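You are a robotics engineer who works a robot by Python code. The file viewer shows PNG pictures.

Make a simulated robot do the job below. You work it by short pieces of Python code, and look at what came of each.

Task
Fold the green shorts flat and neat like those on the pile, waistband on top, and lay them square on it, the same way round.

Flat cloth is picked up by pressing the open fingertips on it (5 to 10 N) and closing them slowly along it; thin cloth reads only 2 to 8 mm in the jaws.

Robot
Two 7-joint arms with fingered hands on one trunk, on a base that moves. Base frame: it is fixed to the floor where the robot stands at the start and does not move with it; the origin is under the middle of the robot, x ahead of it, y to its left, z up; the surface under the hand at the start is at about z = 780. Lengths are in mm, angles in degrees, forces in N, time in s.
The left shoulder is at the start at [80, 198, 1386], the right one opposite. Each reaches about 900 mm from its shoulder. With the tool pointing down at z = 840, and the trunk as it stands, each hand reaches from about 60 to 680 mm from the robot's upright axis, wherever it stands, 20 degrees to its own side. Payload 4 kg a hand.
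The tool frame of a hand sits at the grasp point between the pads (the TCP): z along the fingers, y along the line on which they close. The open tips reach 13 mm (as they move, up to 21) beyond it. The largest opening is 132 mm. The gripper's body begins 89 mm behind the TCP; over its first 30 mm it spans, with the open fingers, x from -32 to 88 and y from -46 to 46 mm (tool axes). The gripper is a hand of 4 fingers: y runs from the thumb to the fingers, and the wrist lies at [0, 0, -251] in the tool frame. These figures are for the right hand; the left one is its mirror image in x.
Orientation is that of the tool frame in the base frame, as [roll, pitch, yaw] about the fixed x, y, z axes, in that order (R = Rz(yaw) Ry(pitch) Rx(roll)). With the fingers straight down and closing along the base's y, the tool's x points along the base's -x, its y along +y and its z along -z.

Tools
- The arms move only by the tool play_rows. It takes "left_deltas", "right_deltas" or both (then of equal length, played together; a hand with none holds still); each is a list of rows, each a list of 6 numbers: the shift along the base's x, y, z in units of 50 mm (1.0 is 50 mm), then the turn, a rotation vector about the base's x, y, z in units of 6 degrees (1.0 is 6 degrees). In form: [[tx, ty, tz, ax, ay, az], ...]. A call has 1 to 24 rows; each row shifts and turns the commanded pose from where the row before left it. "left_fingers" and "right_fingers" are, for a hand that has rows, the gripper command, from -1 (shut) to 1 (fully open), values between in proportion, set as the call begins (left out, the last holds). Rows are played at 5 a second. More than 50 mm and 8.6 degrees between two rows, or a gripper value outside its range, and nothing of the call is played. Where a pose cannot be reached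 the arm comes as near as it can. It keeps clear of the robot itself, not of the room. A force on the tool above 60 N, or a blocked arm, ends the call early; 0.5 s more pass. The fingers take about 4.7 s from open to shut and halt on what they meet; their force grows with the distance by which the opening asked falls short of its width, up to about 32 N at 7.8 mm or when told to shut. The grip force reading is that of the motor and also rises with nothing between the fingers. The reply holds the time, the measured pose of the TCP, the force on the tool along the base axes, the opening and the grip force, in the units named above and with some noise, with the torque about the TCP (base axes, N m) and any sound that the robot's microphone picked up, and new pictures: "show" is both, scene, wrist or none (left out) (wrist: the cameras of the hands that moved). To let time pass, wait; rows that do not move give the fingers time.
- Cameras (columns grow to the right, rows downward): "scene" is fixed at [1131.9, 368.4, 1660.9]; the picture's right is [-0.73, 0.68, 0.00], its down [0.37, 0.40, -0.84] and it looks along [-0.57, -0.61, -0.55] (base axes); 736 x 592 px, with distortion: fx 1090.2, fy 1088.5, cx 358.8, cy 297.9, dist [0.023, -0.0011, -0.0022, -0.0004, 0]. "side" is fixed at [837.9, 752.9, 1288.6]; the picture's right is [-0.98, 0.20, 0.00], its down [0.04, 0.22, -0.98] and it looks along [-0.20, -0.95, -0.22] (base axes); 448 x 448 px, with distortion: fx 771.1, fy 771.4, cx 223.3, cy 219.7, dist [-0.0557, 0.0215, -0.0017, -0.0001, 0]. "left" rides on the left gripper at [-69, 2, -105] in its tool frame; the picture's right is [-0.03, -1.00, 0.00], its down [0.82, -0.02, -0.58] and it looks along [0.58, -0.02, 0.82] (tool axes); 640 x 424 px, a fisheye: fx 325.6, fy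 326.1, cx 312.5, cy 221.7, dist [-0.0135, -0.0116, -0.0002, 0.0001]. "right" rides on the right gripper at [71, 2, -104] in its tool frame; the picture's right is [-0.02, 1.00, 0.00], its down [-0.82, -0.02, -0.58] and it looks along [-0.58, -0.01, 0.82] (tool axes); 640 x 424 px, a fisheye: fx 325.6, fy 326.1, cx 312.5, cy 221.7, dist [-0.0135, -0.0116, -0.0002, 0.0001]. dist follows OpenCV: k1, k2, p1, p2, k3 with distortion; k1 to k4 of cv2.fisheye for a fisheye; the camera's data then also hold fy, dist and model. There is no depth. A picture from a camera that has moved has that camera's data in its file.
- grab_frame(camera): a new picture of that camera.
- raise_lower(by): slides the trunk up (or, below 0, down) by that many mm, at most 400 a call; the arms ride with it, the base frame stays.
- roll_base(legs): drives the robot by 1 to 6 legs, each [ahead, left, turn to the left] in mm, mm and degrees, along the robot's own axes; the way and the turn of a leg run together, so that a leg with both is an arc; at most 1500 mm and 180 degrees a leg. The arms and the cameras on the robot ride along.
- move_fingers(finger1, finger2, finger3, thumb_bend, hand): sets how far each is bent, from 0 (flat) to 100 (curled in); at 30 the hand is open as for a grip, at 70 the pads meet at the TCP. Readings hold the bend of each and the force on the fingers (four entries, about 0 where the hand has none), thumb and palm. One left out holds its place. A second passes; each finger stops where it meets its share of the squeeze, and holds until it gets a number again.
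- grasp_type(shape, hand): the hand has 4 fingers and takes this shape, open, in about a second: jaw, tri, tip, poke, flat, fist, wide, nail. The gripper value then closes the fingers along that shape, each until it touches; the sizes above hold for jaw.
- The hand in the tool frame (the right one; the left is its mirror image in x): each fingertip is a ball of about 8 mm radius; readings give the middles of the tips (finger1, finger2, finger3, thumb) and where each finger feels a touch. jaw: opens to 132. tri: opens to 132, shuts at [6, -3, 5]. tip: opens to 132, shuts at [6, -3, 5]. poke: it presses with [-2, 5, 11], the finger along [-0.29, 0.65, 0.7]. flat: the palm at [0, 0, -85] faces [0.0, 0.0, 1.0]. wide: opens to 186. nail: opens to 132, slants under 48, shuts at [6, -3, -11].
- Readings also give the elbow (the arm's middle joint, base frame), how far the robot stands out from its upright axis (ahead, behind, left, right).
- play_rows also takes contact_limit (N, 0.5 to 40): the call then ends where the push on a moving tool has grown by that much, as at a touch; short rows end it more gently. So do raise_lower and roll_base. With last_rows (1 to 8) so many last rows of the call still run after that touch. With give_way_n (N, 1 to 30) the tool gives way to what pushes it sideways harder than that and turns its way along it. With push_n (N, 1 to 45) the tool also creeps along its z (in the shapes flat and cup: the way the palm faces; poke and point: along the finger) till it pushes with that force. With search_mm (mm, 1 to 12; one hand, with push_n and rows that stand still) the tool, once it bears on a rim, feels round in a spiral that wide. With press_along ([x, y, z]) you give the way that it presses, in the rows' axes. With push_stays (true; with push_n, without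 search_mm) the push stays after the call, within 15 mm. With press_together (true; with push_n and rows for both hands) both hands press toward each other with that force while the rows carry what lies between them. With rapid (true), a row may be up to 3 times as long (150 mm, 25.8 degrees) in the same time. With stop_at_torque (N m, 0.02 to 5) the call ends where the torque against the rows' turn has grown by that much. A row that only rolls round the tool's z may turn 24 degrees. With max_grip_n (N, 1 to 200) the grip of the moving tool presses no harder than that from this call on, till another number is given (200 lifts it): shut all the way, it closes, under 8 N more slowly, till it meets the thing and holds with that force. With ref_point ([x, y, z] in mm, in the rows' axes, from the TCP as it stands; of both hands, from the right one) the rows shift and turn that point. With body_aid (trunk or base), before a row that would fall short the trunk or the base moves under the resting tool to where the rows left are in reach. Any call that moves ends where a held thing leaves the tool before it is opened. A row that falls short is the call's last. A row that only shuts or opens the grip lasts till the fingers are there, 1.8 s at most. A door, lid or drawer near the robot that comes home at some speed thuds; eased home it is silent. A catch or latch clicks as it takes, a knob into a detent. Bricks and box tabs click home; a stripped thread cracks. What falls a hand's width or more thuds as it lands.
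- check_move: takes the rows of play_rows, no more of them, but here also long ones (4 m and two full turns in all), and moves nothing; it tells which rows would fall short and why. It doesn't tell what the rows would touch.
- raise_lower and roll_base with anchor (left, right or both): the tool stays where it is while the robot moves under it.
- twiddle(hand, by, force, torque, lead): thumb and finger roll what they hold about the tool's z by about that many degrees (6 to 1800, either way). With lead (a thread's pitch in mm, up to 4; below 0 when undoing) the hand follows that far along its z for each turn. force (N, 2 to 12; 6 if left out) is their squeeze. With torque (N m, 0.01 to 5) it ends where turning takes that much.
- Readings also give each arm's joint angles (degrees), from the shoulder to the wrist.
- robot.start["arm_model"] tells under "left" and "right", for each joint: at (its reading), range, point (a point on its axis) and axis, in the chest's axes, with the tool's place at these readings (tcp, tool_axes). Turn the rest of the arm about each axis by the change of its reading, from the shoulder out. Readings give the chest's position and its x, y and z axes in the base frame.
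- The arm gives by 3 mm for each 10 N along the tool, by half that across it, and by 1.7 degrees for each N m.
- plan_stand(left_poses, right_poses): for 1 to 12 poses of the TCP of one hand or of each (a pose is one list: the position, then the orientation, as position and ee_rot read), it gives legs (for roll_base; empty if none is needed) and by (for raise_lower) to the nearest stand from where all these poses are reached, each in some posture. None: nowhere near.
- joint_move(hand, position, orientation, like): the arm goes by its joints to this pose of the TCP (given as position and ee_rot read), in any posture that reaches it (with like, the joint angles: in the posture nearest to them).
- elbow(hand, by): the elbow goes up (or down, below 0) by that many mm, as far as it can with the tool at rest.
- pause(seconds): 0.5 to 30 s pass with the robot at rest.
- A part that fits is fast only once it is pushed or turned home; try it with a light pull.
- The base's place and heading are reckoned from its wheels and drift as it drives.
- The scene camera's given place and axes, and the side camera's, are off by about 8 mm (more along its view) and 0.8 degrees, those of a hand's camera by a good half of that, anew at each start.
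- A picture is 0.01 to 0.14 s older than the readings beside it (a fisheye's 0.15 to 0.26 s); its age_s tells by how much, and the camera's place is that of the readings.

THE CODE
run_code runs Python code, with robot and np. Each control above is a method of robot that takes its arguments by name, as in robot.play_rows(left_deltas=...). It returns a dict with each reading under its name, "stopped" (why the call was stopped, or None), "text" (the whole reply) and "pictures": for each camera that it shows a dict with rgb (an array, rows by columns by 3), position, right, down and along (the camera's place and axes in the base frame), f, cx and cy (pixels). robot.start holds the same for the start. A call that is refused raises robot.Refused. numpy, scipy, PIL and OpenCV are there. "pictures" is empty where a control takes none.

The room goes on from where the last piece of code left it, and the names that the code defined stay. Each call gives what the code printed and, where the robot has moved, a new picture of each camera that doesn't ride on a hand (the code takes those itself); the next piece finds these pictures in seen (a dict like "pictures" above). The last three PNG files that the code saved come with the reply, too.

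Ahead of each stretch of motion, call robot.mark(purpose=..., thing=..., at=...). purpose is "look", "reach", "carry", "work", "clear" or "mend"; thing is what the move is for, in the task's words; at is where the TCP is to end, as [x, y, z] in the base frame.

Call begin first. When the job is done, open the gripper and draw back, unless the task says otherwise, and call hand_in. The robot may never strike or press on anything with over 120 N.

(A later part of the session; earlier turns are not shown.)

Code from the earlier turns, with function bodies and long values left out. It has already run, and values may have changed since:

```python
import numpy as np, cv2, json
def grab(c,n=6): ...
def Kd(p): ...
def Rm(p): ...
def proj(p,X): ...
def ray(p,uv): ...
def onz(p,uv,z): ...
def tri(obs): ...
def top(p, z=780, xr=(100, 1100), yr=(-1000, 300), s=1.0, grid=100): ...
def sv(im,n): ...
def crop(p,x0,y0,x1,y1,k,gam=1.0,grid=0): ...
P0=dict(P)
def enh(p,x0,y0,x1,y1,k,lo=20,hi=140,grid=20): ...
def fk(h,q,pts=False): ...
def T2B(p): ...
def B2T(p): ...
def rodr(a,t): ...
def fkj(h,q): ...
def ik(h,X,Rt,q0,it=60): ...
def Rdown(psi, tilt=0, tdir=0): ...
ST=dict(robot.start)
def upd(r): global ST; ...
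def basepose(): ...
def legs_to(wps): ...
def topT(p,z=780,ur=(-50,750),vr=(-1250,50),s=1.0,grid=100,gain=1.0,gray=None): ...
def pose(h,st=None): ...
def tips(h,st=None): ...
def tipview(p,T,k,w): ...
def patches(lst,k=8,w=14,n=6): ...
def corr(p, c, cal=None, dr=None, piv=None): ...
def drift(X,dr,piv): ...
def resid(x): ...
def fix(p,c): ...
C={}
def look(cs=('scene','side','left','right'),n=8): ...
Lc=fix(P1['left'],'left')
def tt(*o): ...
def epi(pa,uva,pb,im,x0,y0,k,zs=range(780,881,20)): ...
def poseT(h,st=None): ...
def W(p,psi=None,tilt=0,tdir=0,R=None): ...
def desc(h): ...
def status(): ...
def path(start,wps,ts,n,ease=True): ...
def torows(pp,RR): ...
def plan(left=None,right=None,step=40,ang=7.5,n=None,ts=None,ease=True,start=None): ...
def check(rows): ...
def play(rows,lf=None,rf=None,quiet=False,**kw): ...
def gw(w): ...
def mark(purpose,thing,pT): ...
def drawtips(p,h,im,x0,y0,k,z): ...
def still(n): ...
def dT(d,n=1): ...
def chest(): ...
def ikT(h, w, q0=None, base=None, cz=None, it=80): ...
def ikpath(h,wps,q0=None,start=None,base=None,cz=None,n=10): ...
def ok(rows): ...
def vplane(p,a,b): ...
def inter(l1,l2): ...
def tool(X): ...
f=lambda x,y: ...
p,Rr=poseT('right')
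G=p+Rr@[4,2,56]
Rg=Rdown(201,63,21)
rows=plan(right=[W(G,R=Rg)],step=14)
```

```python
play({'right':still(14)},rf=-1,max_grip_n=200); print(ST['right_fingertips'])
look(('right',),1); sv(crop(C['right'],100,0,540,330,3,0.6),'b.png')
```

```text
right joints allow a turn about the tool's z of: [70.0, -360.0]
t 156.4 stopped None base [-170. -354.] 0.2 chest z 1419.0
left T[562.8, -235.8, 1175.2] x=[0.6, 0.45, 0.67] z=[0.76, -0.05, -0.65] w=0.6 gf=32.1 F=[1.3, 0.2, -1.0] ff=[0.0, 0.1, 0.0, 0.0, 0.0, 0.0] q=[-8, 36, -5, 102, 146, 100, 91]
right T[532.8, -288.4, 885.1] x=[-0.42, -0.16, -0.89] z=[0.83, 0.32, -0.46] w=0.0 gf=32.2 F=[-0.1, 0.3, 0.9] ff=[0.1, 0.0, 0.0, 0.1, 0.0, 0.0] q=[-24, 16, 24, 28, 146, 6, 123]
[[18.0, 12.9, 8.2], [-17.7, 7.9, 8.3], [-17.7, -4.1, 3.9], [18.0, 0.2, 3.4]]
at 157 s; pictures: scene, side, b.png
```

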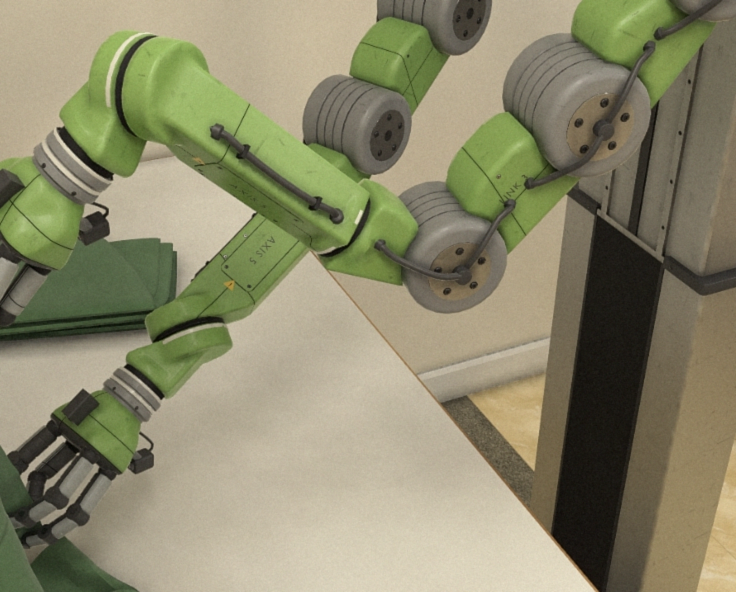

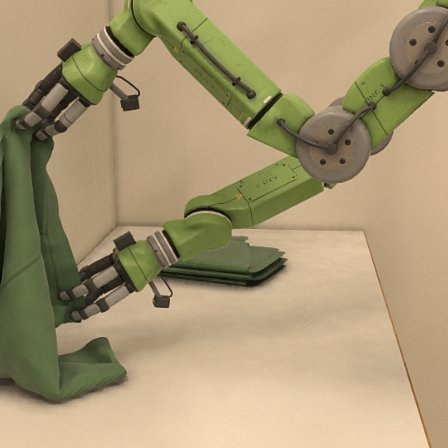

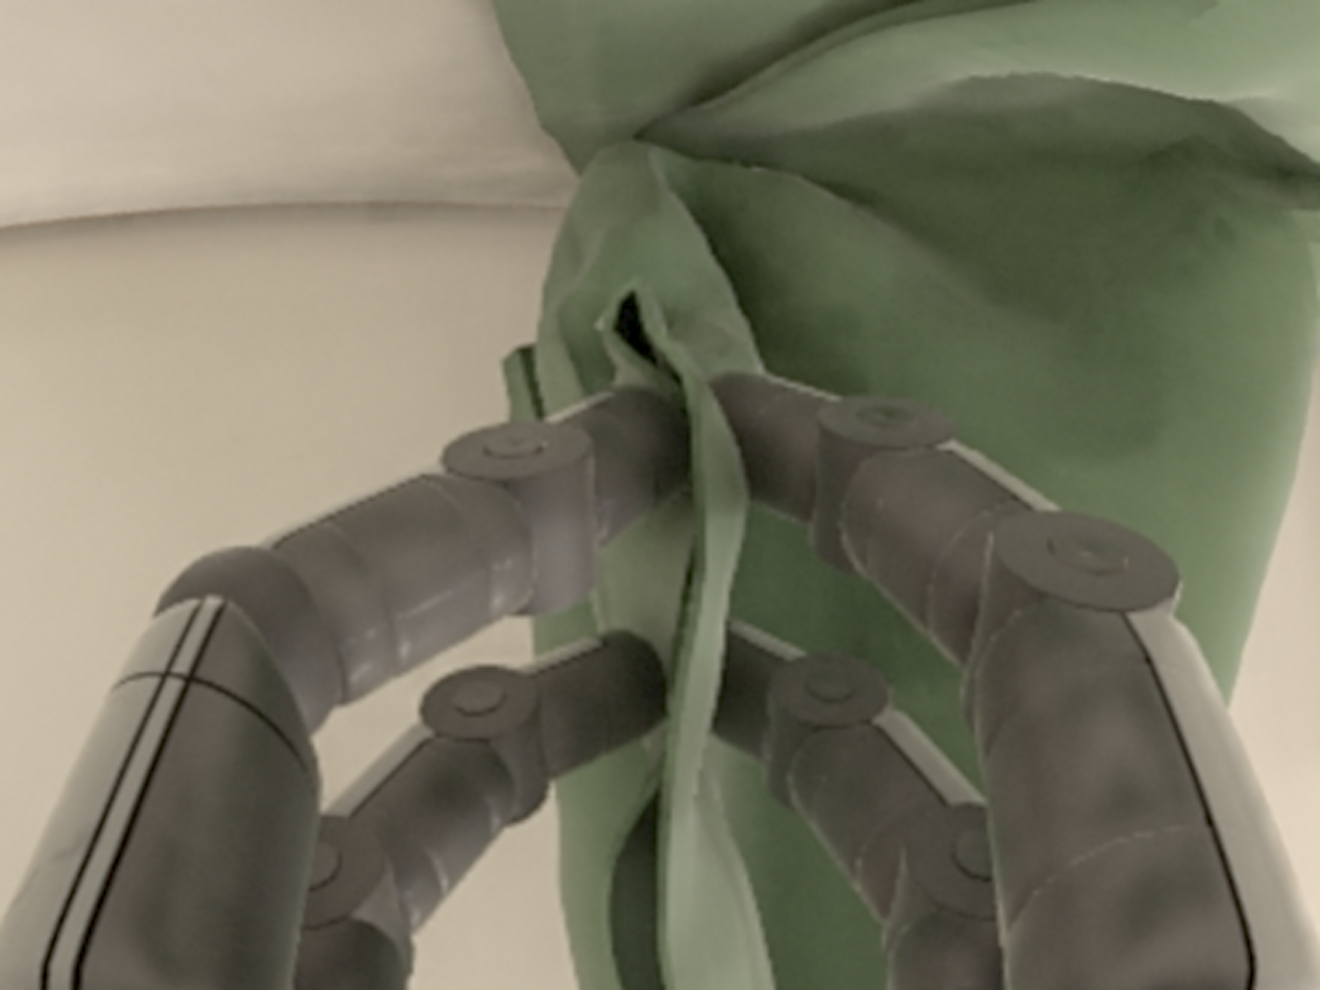

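```python
wl=[W([560,-225,1215],40,52,-2),W([560,-210,1275],62,56,0),W([560,-205,1325],80,62,0)]
wr=[W([520,-375,975],220,58,14),W([535,-455,1150],248,58,6),W([556,-492,1325],268,62,0)]
rows=plan(left=wl,right=wr,step=28,ang=6); ok(rows)
print(np.linalg.norm(plan.last['left'][0]-plan.last['right'][0],axis=1).round(0))
print(ikpath('left',wl),ikpath('right',wr))
```

```text
21 rows; every row is in reach
[296. 295. 293. 291. 290. 288. 286. 284. 282. 280. 278. 277. 277. 276.
 276. 277. 279. 280. 282. 284. 286. 287.]
(array([ -6.74443374,  41.67398653,   0.67744092, 108.8793736 ,
       139.41231607, 108.52130822, 138.26949912]), (np.float64(0.033330106769948034), np.float64(0.009933731898507204)), (np.float64(0.028220195237043385), np.float64(0.009933731898507204))) (array([ -7.76638906,  -2.62175767,  93.        ,  36.64224332,
       150.52010276,  77.16528812, -12.67332981]), (np.float64(1.7720025939827975), np.float64(0.8437774847173091)), (np.float64(0.31391109623405544), np.float64(0.016951041710536553)))
at 161 s; pictures: scene, side
```

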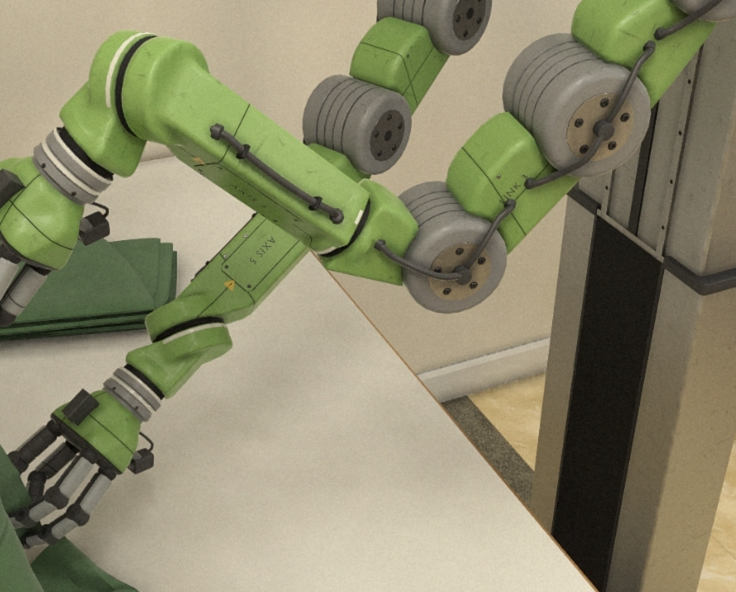

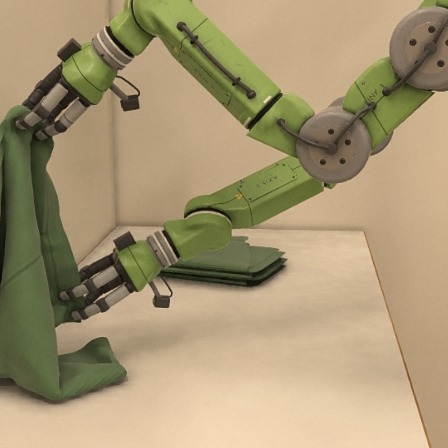

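```python
mark('work','green shorts',[556,-492,1325])
play(rows); print(ST['right_fingertips'])
look(('right','left'),1); sv(crop(C['right'],0,0,640,424,2,0.7),'a.png'); sv(crop(C['left'],0,0,640,424,2,0.7),'b.png')
```

```text
left joints allow a turn about the tool's z of: [310.0, -30.0]
right joints allow a turn about the tool's z of: [190.0, -160.0]
t 165.6 stopped None base [-170. -354.] 0.2 chest z 1421.4
left T[559.8, -206.1, 1325.0] x=[0.08, 0.98, 0.16] z=[0.88, 0.0, -0.47] w=0.6 gf=31.4 F=[1.1, -1.6, 1.0] ff=[0.1, 0.0, 0.0, 0.0, 0.1, 0.0] q=[-7, 40, 2, 109, 140, 108, 138]
right T[556.6, -492.2, 1325.2] x=[-0.02, -1.0, -0.03] z=[0.88, -0.0, -0.47] w=0.0 gf=32.1 F=[0.4, 3.2, -1.5] ff=[0.0, 0.0, 0.1, 0.0, 0.0, 0.1] q=[-8, 0, 83, 48, 148, 83, -15]
[[17.9, 12.4, 8.2], [-17.7, 7.9, 8.3], [-17.7, -4.1, 3.9], [18.0, -0.9, 3.9]]
at 167 s; pictures: scene, side, a.png, b.png
```

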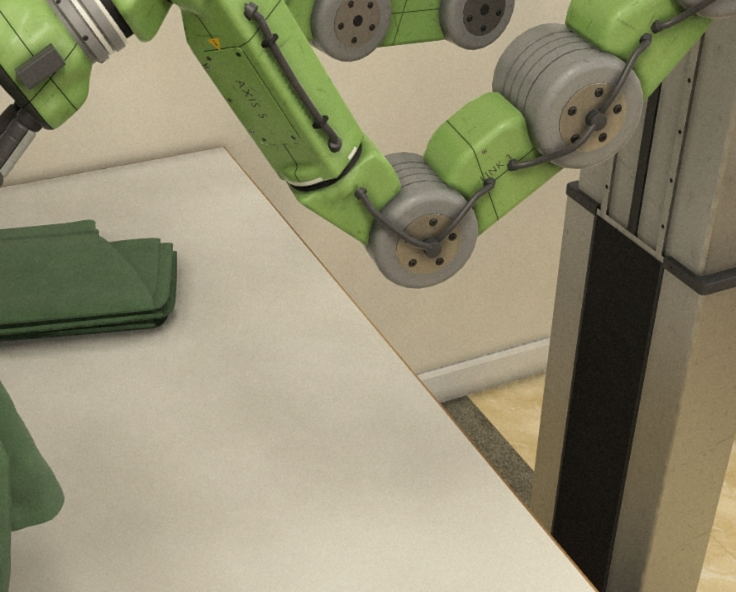

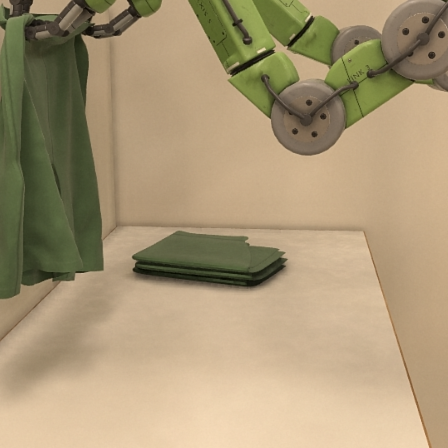

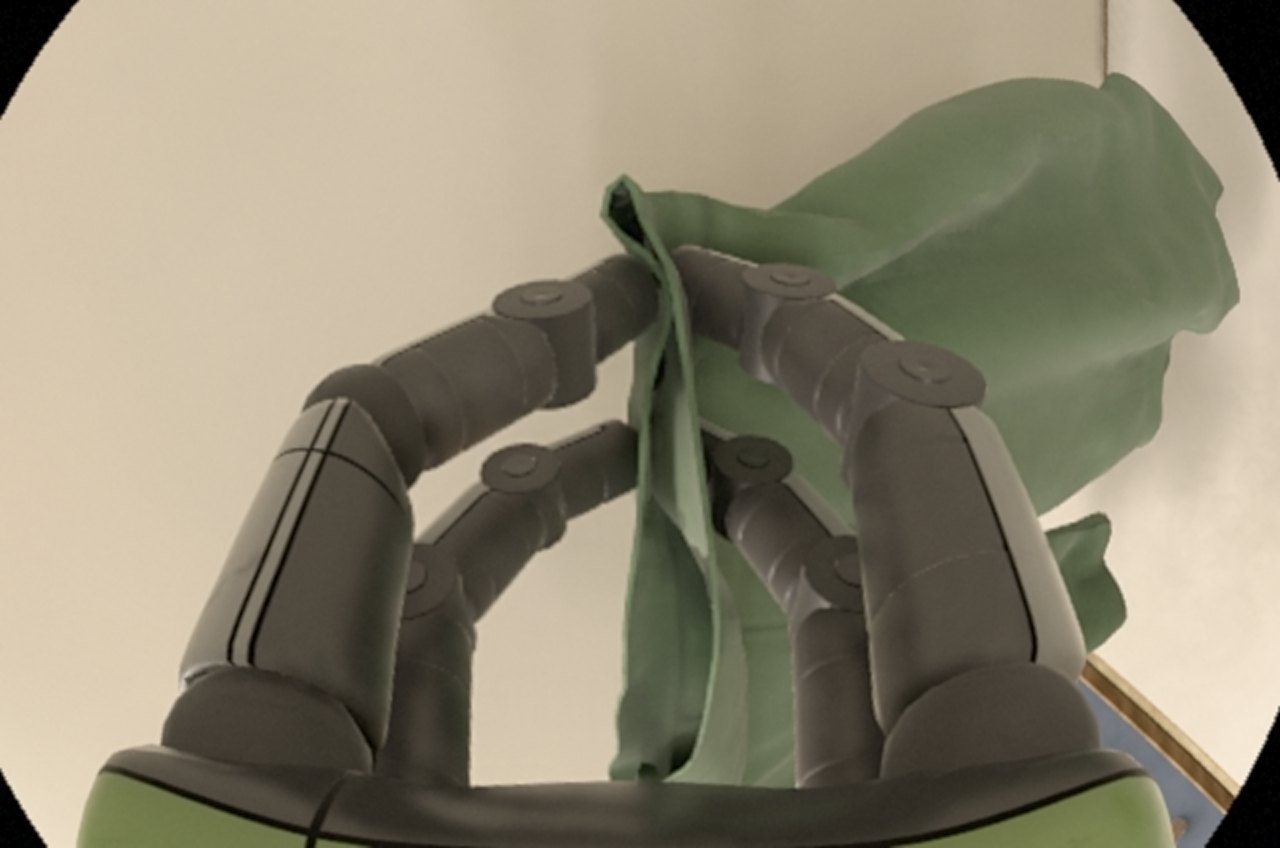

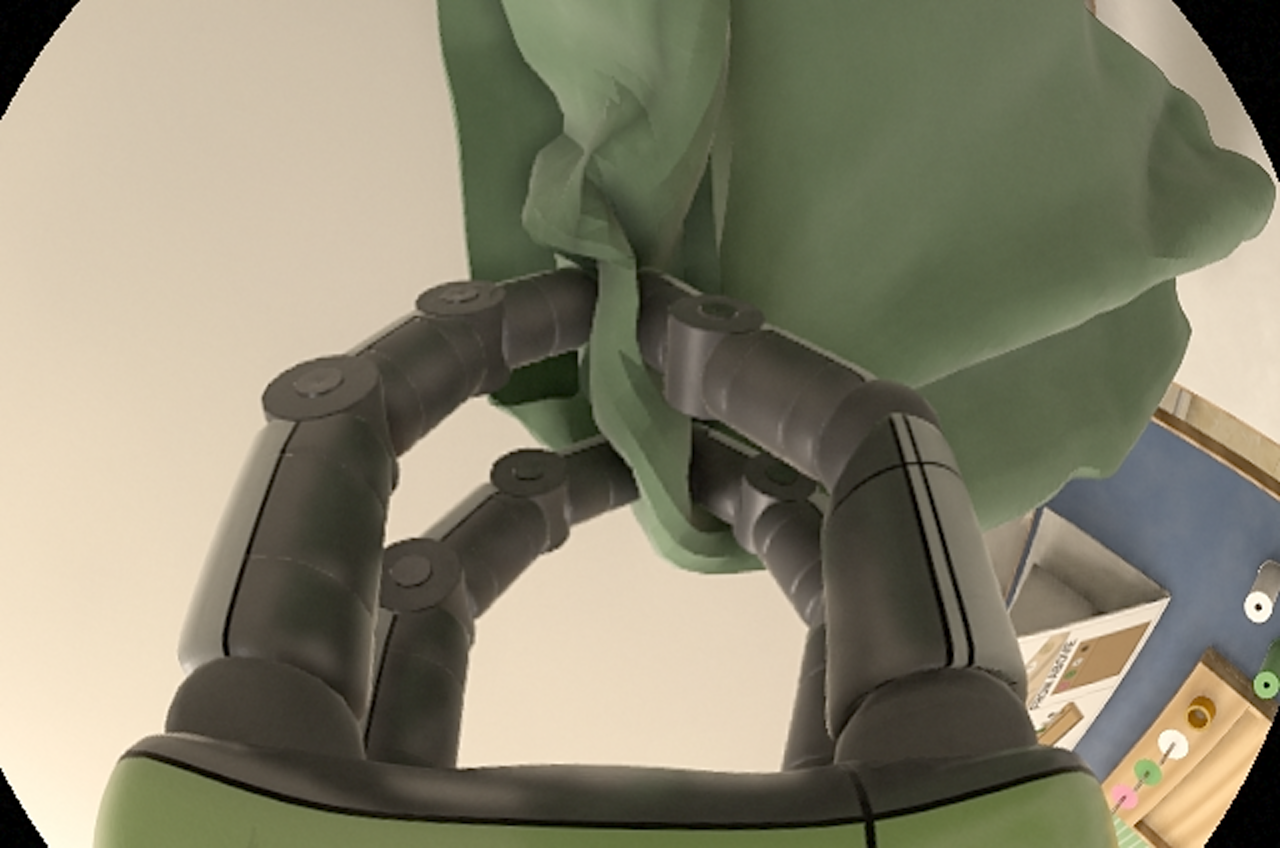

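```python
print('things behind',B2T(onz(Lc,[(185,348),(202,351),(200,380),(190,370),(362,322),(368,383),(432,322),(40,320)],0)).round(0).tolist())
L0=corr(P0['left'],'left')
print(B2T(onz(L0,[(170,310),(180,312),(190,378),(368,312),(376,383),(60,280)],0)).round(0).tolist())
sv(np.hstack([topT(Lc,0,(-1600,100),(-1300,600),0.37,200),topT(L0,0,(-1600,100),(-1300,600),0.37,200)]),'a.png')
S,D=fix(seen['scene'],'scene'),fix(seen['side'],'side')
print('right hem',tt((S,(63,503)),(D,(103,270))))
def sim(h,segs,q0=None):
    # segs: list of (pose in robot frame) ; returns worst error
    q=np.array(q0 if q0 is not None else ST[h+'_joint angles']); p,R=poseT(h); b=B2T([*basepose()[:2],0]); a=(p-[b[0],b[1],0],R); out=[]
    for w,cz in segs:
        q,wst,e=ikpath(h,[w],q,a,(0,0,0),cz,8); a=w; out.append((q.round().astype(int).tolist(),round(wst[0]),round(wst[1])))
    return out
for h,y,psi in (('left',128,80),('right',-160,268)):
    print(h); 
    for o in sim(h,[(W([420,y,1245],psi,60,0),1420),(W([400,y,1090],psi,40,0),1420),(W([560,y,960],psi,20,0),1420),(W([590,y,900],psi,10,0),1380),(W([610,y,805],psi,10,0),1340)]): print('  ',o)
```

```text
things behind [[-1488.0, 421.0, 0.0], [-1501.0, 292.0, 0.0], [-2009.0, 435.0, 0.0], [-1838.0, 478.0, 0.0], [-1075.0, -776.0, 0.0], [-1931.0, -955.0, 0.0], [-1105.0, -1237.0, 0.0], [-1525.0, 1992.0, 0.0]]
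[[-1500.0, 359.0, 0.0], [-1489.0, 293.0, 0.0], [-2432.0, 189.0, 0.0], [-1080.0, -761.0, 0.0], [-1922.0, -1260.0, 0.0], [-1618.0, 1230.0, 0.0]]
right hem ([480.0, -241.0, 944.0], [14.8, 14.8])
left
   ([-30, -32, 39, 145, 114, 118, 143], 0, 0)
   ([-24, -33, 26, 139, 127, 115, 150], 0, 0)
   ([-10, 3, 19, 91, 139, 114, 142], 0, 0)
   ([-9, 17, 15, 74, 138, 119, 138], 0, 0)
   ([-8, 24, 7, 64, 146, 103, 146], 0, 0)
right
   ([-16, -64, 65, 134, 138, 92, -14], 0, 0)
   ([-13, -62, 58, 122, 143, 94, -15], 0, 0)
   ([-5, -16, 56, 64, 147, 102, -25], 0, 0)
   ([-4, 2, 50, 46, 145, 107, -28], 0, 0)
   ([-4, 11, 38, 40, 151, 95, -22], 0, 0)
at 167 s; pictures: a.png
```

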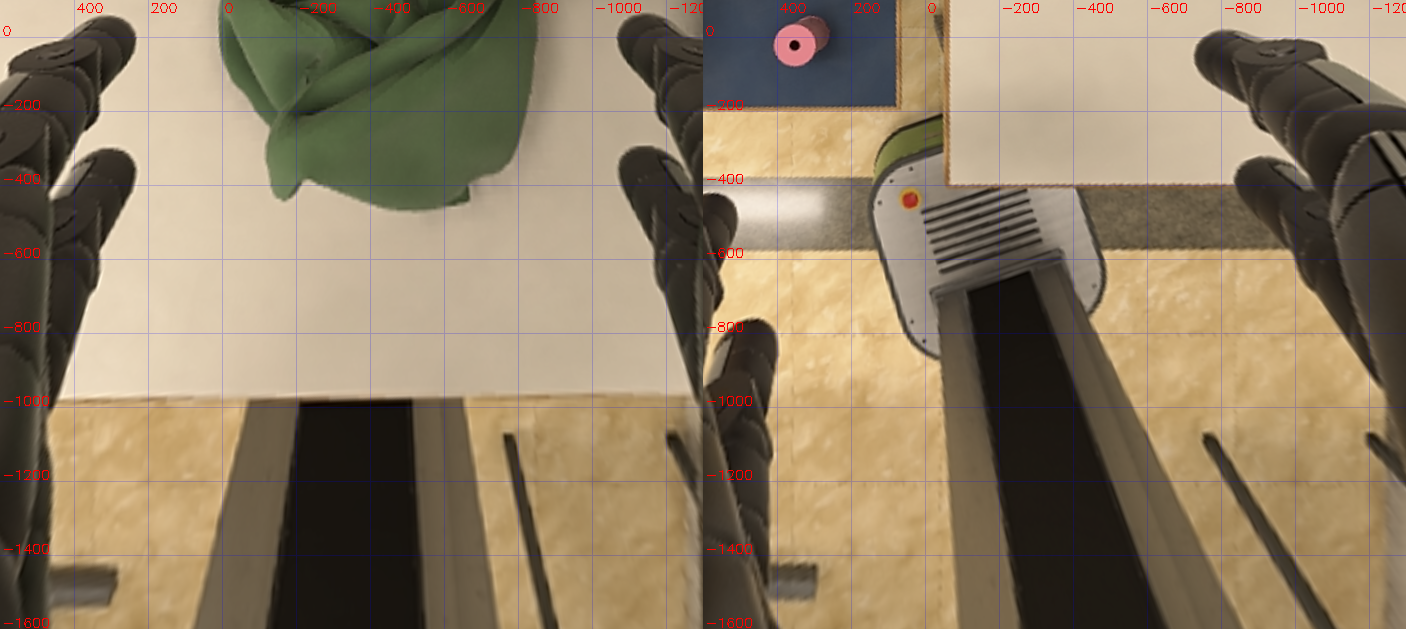

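```python
wl=[W([315,-222,1275],82,58,0)]; wr=[W([315,-510,1275],269,58,0)]
rows=plan(left=wl,right=wr,step=28); ok(rows)
mark('work','green shorts',[-30,-510,1275])
play(rows,quiet=True)
r=upd(robot.roll_base(legs=legs_to([(-515,-354,0)]))); status()
wl=[W([-28,-222,1060],84,35,0),W([-22,-222,900],86,14,0),W([50,-222,845],86,8,0)]; wr=[W([-28,-510,1060],270,35,0),W([-22,-510,900],270,14,0),W([50,-510,845],270,8,0)]
rows=plan(left=wl,right=wr,step=30); ok(rows)
```

```text
11 rows; every row is in reach
left joints allow a turn about the tool's z of: [330.0, -50.0]
right joints allow a turn about the tool's z of: [230.0, -150.0]
t 176.2 stopped None base [-517. -351.] -0.3 chest z 1425.3
left T[-33.6, -223.1, 1276.0] x=[0.08, 0.99, 0.11] z=[0.85, -0.01, -0.53] w=0.4 gf=31.8 F=[2.5, -1.2, 0.3] ff=[0.0, 0.0, 0.0, 0.1, 0.1, 0.0] q=[-18, 0, 24, 144, 108, 142, 121]
right T[-36.0, -511.7, 1275.4] x=[-0.01, -1.0, -0.02] z=[0.85, -0.0, -0.53] w=0.0 gf=32.5 F=[0.2, 2.5, -1.1] ff=[0.0, 0.0, 0.0, 0.0, 0.0, 0.0] q=[-12, -49, 77, 116, 137, 104, -24]
18 rows; every row is in reach
at 177 s; pictures: scene, side
```

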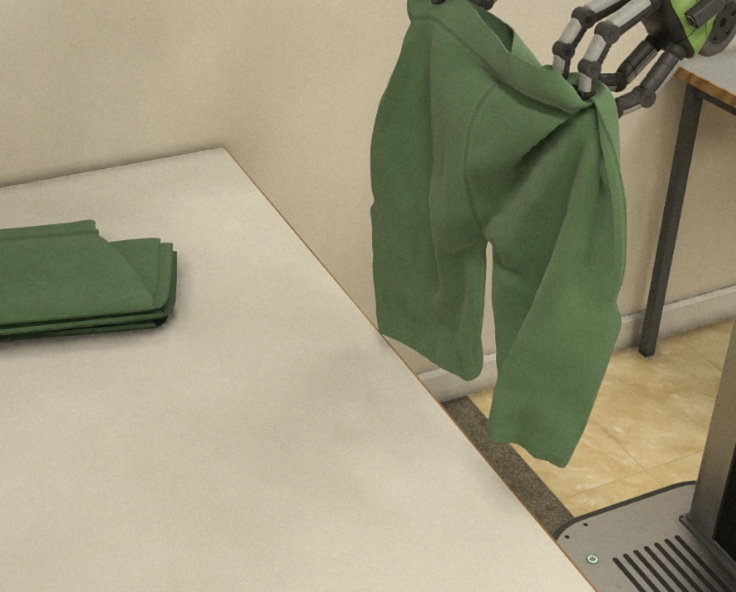

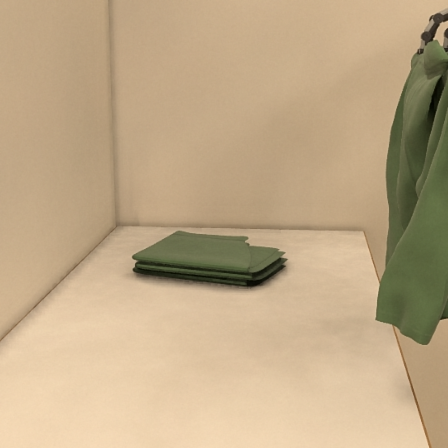

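```python
status()
look(['scene','side'],2)
sv(C['scene']['rgb'],'a_scene.png'); sv(C['side']['rgb'],'a_side.png')
import inspect
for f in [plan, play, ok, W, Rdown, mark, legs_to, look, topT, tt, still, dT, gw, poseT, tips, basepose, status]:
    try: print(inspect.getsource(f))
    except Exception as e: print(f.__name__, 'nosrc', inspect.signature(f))
print(rows)
```

```text
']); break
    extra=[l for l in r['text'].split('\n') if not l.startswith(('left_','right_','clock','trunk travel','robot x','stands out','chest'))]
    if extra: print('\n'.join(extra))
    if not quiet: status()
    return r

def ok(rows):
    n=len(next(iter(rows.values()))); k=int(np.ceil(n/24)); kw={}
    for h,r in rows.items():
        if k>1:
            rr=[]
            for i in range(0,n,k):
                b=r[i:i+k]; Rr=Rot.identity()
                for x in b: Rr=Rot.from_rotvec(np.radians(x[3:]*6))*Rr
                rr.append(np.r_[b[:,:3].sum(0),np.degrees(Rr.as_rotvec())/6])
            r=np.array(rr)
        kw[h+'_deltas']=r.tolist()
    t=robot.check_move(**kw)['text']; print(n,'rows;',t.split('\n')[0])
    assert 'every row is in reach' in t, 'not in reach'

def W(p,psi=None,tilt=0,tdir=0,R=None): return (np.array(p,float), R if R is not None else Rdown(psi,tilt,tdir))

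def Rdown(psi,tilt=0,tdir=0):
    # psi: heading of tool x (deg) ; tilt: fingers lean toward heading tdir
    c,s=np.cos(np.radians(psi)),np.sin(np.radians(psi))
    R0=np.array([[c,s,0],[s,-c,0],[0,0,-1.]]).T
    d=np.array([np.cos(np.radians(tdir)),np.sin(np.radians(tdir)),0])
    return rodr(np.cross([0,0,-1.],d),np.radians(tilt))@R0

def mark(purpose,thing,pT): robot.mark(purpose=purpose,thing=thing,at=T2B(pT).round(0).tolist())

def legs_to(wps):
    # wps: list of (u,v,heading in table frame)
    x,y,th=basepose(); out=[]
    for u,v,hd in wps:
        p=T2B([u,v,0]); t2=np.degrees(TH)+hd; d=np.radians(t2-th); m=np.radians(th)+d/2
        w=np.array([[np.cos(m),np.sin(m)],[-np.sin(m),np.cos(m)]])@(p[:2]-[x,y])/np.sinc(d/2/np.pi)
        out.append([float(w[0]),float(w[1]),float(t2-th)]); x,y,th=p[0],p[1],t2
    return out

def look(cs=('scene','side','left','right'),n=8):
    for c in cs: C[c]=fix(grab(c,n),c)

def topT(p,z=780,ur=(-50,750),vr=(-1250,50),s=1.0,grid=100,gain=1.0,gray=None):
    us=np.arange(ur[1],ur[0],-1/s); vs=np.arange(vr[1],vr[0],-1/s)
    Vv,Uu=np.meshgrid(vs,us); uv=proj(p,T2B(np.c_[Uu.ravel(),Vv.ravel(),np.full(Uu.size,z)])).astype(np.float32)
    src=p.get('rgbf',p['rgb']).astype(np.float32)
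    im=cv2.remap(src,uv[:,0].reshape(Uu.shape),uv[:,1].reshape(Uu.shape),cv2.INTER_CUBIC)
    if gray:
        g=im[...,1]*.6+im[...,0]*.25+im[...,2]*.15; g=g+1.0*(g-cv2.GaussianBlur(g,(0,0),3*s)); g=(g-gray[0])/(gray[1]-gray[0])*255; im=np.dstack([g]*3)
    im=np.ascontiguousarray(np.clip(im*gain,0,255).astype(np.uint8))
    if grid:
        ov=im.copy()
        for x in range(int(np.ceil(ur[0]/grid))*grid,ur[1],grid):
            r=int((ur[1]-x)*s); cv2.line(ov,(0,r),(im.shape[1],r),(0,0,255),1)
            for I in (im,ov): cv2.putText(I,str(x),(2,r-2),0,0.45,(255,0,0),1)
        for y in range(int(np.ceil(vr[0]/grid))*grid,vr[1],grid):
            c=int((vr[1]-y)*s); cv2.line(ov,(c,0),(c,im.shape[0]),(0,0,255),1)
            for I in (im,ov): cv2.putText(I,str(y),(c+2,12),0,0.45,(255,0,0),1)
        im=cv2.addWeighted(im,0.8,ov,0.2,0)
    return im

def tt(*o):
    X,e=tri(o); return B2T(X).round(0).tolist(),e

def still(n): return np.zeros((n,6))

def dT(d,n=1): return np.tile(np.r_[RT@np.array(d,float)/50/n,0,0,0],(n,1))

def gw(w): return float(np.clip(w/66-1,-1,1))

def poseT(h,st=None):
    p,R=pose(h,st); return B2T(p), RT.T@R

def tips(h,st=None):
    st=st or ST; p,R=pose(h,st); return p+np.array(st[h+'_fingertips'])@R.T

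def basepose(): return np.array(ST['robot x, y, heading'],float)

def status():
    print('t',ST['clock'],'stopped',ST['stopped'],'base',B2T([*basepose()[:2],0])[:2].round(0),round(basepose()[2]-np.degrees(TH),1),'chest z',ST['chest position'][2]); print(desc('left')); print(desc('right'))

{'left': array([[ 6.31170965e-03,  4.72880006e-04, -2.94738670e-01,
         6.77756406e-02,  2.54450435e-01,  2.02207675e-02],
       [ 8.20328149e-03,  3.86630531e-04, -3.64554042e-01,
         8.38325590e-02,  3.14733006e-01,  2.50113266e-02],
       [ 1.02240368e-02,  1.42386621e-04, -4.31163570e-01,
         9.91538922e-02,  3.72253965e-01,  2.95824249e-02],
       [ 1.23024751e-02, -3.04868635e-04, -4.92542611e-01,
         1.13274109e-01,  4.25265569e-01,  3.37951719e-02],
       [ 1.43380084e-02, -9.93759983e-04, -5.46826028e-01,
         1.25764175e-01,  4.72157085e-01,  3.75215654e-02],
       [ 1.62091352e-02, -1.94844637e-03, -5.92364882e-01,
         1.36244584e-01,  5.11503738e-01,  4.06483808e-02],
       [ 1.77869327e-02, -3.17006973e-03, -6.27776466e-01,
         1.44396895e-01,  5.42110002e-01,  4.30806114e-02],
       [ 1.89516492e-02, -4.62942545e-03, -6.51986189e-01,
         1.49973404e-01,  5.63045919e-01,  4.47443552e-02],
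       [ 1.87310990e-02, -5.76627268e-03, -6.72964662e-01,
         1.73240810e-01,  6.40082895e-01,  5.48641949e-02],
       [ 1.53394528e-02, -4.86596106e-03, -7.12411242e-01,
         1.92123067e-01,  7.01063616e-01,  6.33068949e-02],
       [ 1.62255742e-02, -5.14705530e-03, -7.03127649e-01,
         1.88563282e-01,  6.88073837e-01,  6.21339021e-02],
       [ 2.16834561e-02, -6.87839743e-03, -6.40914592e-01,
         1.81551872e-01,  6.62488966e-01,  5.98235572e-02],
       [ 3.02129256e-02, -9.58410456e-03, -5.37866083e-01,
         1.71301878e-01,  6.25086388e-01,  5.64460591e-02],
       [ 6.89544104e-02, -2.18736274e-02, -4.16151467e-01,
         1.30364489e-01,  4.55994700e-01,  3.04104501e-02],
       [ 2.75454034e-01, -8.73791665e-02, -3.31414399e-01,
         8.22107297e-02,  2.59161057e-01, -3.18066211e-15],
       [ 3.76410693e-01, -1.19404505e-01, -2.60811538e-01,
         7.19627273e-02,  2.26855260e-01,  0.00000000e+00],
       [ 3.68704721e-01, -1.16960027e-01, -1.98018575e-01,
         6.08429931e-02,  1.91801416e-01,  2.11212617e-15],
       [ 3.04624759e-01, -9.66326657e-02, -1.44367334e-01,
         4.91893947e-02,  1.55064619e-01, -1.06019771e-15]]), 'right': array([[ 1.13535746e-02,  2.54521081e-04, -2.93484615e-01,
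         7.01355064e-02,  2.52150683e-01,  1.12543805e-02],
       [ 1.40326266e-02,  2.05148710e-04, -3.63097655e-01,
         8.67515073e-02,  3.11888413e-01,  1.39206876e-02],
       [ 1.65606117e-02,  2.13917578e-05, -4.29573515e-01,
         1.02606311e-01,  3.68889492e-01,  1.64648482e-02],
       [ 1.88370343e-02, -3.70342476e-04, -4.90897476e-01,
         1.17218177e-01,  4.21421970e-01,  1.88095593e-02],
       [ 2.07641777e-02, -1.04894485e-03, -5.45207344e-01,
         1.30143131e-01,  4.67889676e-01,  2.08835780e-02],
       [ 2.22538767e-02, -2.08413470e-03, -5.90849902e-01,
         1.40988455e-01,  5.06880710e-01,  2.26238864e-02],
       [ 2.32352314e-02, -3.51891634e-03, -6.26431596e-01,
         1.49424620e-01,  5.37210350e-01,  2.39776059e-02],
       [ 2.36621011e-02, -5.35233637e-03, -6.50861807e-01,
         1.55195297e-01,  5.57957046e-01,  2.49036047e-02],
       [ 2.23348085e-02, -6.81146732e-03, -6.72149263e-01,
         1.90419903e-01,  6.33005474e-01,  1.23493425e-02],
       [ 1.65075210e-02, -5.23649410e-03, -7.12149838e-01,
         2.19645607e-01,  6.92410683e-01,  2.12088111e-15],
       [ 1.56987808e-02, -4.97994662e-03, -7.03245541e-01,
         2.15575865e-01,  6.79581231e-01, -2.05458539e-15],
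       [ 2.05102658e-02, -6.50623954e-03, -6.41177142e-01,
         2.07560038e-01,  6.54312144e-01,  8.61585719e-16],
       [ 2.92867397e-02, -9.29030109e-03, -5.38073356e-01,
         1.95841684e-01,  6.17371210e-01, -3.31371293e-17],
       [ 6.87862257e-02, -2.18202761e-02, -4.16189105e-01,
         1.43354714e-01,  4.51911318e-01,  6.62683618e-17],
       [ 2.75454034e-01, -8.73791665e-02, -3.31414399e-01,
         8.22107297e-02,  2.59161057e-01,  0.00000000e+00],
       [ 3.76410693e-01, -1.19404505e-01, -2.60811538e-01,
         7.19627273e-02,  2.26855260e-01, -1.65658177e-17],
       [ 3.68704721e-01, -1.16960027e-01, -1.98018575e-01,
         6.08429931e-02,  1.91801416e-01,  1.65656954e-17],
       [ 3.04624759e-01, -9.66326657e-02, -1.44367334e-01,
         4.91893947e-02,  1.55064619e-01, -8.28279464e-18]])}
at 182 s; pictures: a_scene.png, a_side.png
```

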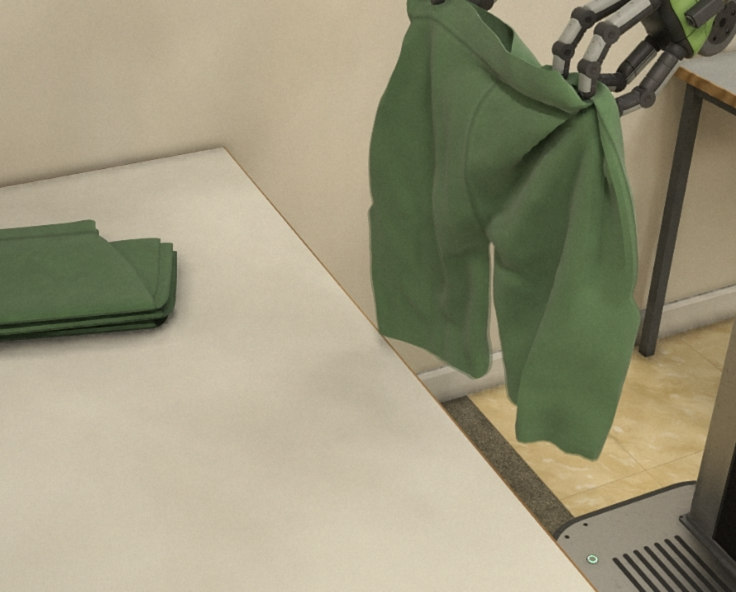

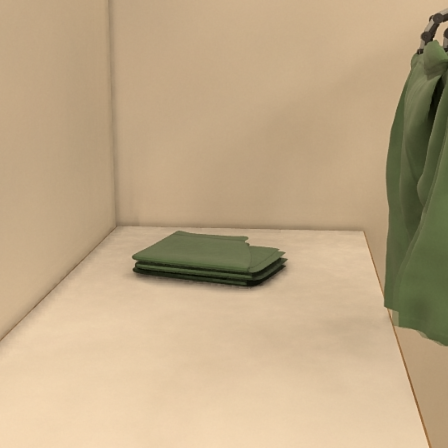

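```python
import time
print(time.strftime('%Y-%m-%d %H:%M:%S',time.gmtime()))
status()
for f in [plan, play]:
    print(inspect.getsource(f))
look(['scene','side'],1)
print(tt(('scene',(380,335)),('side',(386,305))))
sv(C['scene']['rgb'],'a_scene.png'); sv(C['side']['rgb'],'a_side.png')
```

```text
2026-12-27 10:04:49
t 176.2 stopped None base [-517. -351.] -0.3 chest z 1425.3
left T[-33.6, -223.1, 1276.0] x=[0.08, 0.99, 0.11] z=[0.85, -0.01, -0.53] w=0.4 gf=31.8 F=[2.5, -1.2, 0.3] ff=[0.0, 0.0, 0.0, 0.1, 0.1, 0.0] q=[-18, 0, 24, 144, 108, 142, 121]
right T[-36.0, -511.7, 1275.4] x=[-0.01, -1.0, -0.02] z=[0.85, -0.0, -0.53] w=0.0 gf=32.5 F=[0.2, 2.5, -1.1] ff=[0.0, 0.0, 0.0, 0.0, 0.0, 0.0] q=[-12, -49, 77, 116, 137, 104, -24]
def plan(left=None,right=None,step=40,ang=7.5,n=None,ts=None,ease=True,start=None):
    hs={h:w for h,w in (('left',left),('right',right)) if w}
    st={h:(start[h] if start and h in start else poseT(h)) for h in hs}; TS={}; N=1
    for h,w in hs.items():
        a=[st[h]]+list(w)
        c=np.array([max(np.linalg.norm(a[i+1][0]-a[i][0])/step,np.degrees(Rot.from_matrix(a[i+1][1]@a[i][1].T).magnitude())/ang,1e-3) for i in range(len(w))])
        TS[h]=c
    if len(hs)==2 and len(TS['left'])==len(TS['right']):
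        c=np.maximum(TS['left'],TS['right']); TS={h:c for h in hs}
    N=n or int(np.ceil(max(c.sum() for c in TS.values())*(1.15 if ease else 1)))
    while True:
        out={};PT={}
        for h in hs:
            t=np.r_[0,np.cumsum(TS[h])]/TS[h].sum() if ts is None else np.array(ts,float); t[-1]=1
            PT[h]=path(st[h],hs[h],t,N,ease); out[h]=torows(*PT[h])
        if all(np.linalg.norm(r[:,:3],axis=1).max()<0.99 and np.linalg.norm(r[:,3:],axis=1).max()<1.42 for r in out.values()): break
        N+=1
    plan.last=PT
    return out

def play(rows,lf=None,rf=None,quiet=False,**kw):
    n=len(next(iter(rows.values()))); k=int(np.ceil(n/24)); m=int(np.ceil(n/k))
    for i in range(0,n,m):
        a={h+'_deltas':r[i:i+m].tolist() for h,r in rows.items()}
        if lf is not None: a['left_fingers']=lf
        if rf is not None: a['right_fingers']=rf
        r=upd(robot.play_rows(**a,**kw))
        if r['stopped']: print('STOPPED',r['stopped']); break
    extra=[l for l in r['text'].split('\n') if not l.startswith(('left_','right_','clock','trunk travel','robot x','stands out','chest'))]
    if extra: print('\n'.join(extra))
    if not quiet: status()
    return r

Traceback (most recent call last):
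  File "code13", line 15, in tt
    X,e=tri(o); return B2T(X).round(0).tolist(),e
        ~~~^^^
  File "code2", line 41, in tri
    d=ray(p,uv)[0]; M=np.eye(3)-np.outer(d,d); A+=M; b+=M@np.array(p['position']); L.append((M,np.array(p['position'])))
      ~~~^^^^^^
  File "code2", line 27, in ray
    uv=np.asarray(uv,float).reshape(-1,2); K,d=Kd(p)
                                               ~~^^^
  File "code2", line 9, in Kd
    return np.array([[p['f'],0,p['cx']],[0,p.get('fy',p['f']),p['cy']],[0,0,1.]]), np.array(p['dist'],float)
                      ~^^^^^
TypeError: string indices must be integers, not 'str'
at 185 s; pictures: none, as the robot has not moved
```

```python
print(tt((C['scene'],(380,335)),(C['side'],(386,305))))
sv(C['scene']['rgb'],'a_scene.png'); sv(C['side']['rgb'],'a_side.png')
```

```text
([16.0, -535.0, 808.0], [4.5, 4.5])
at 185 s; pictures: a_scene.png, a_side.png
```

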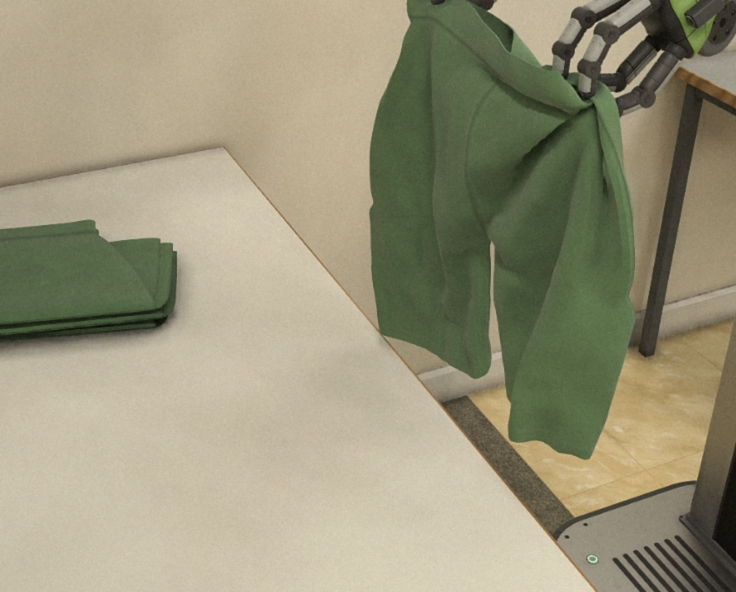

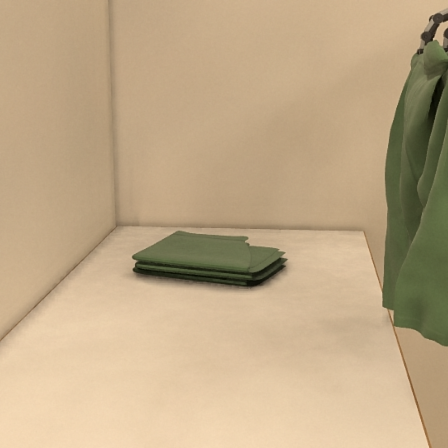

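```python
L=[W((-68,-222,1200),83,50),W((-60,-222,1050),84,35),W((-30,-222,900),86,14),W((50,-222,845),86,8)]
Rr=[W((-68,-510,1200),270,50),W((-60,-510,1050),270,35),W((-30,-510,900),270,14),W((50,-510,845),270,8)]
rows=plan(left=L,right=Rr,step=32)
ok(rows)
mark('work','green shorts',(50,-366,845))
play(rows)
look(['left','right'],1)
sv(np.vstack([C['left']['rgb'],C['right']['rgb']]),'a_w.png')
```

```text
18 rows; every row is in reach
left joints allow a turn about the tool's z of: [320.0, -20.0]
right joints allow a turn about the tool's z of: [190.0, -150.0]
t 189.2 stopped None base [-517. -351.] -0.3 chest z 1420.3
left T[51.0, -221.7, 845.6] x=[0.06, 1.0, 0.01] z=[0.14, -0.0, -0.99] w=0.3 gf=31.8 F=[-1.0, -1.2, -2.2] ff=[0.0, 0.0, 0.0, 0.0, 0.0, 0.0] q=[-8, 25, -11, 79, 147, 103, 152]
right T[50.9, -509.7, 844.3] x=[0.0, -1.0, 0.0] z=[0.14, -0.0, -0.99] w=0.0 gf=31.5 F=[-2.1, 1.6, -1.5] ff=[0.0, 0.0, 0.1, 0.1, 0.1, 0.0] q=[-6, 7, 29, 52, 150, 96, -24]
at 190 s; pictures: scene, side, a_w.png
```

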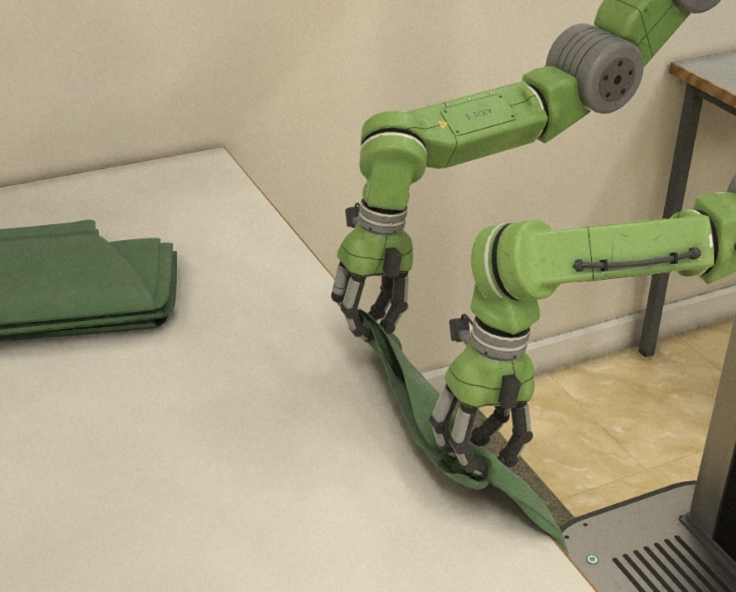

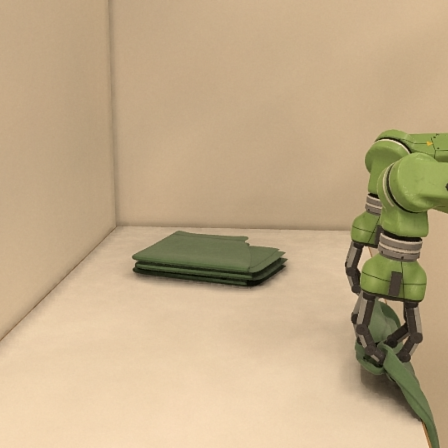

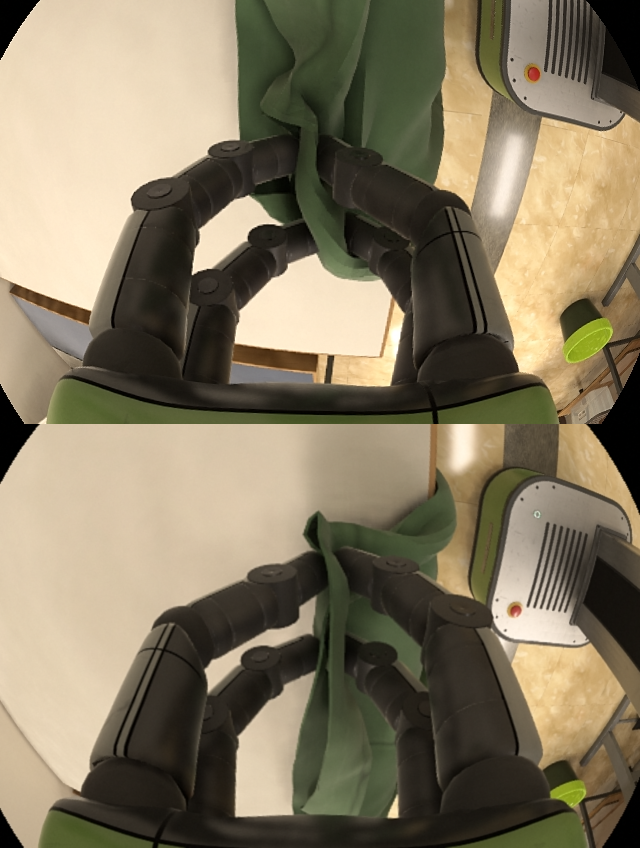

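```python
mark('work','green shorts',(480,-366,845))
lg=legs_to([(-90,-351,0)]); print(lg)
r=upd(robot.roll_base(legs=lg)); status()
look(['left','right'],2)
sv(np.vstack([C['left']['rgb'],C['right']['rgb']]),'a_w.png')
```

```text
[[426.6055588343118, 1.260004751296419, 0.29999999999999716]]
t 194.5 stopped None base [ -86. -352.] 0.5 chest z 1420.3
left T[479.2, -215.9, 846.0] x=[0.05, 1.0, 0.01] z=[0.14, -0.0, -0.99] w=0.3 gf=31.7 F=[0.1, -0.2, -0.4] ff=[0.1, 0.0, 0.1, 0.0, 0.0, 0.0] q=[-8, 25, -11, 79, 147, 103, 153]
right T[482.6, -503.8, 845.5] x=[0.01, -1.0, 0.0] z=[0.14, -0.0, -0.99] w=0.0 gf=31.8 F=[-0.6, 1.1, -2.9] ff=[0.0, 0.0, 0.1, 0.1, 0.0, 0.0] q=[-6, 7, 29, 52, 150, 96, -24]
at 197 s; pictures: scene, side, a_w.png
```

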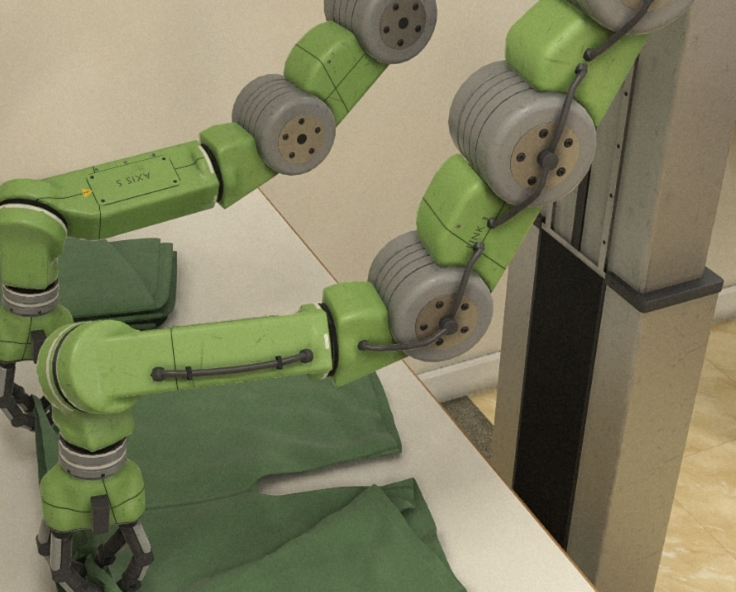

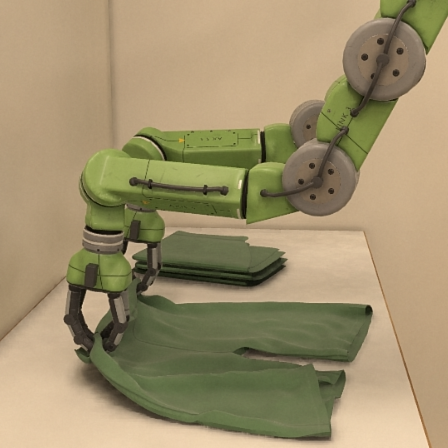

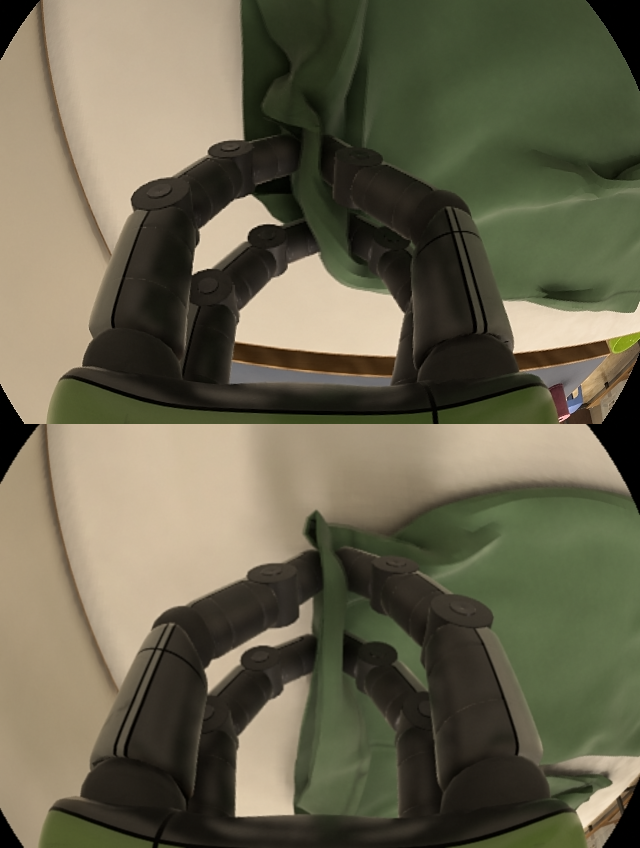

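```python
look(n=6)
a=topT(C['scene'],785,(-20,700),(-800,20),1.0,gain=1.3); b=topT(C['side'],785,(-20,700),(-800,20),1.0,gain=1.3)
sv(np.hstack([a,b]),'a_top.png')
sv(crop(C['side'],40,270,400,448,3,0.7,0),'a_side.png')
sv(crop(C['scene'],0,340,520,592,2,0.7,0),'a_scene.png')
```

```text
at 201 s; pictures: a_top.png, a_side.png, a_scene.png
```

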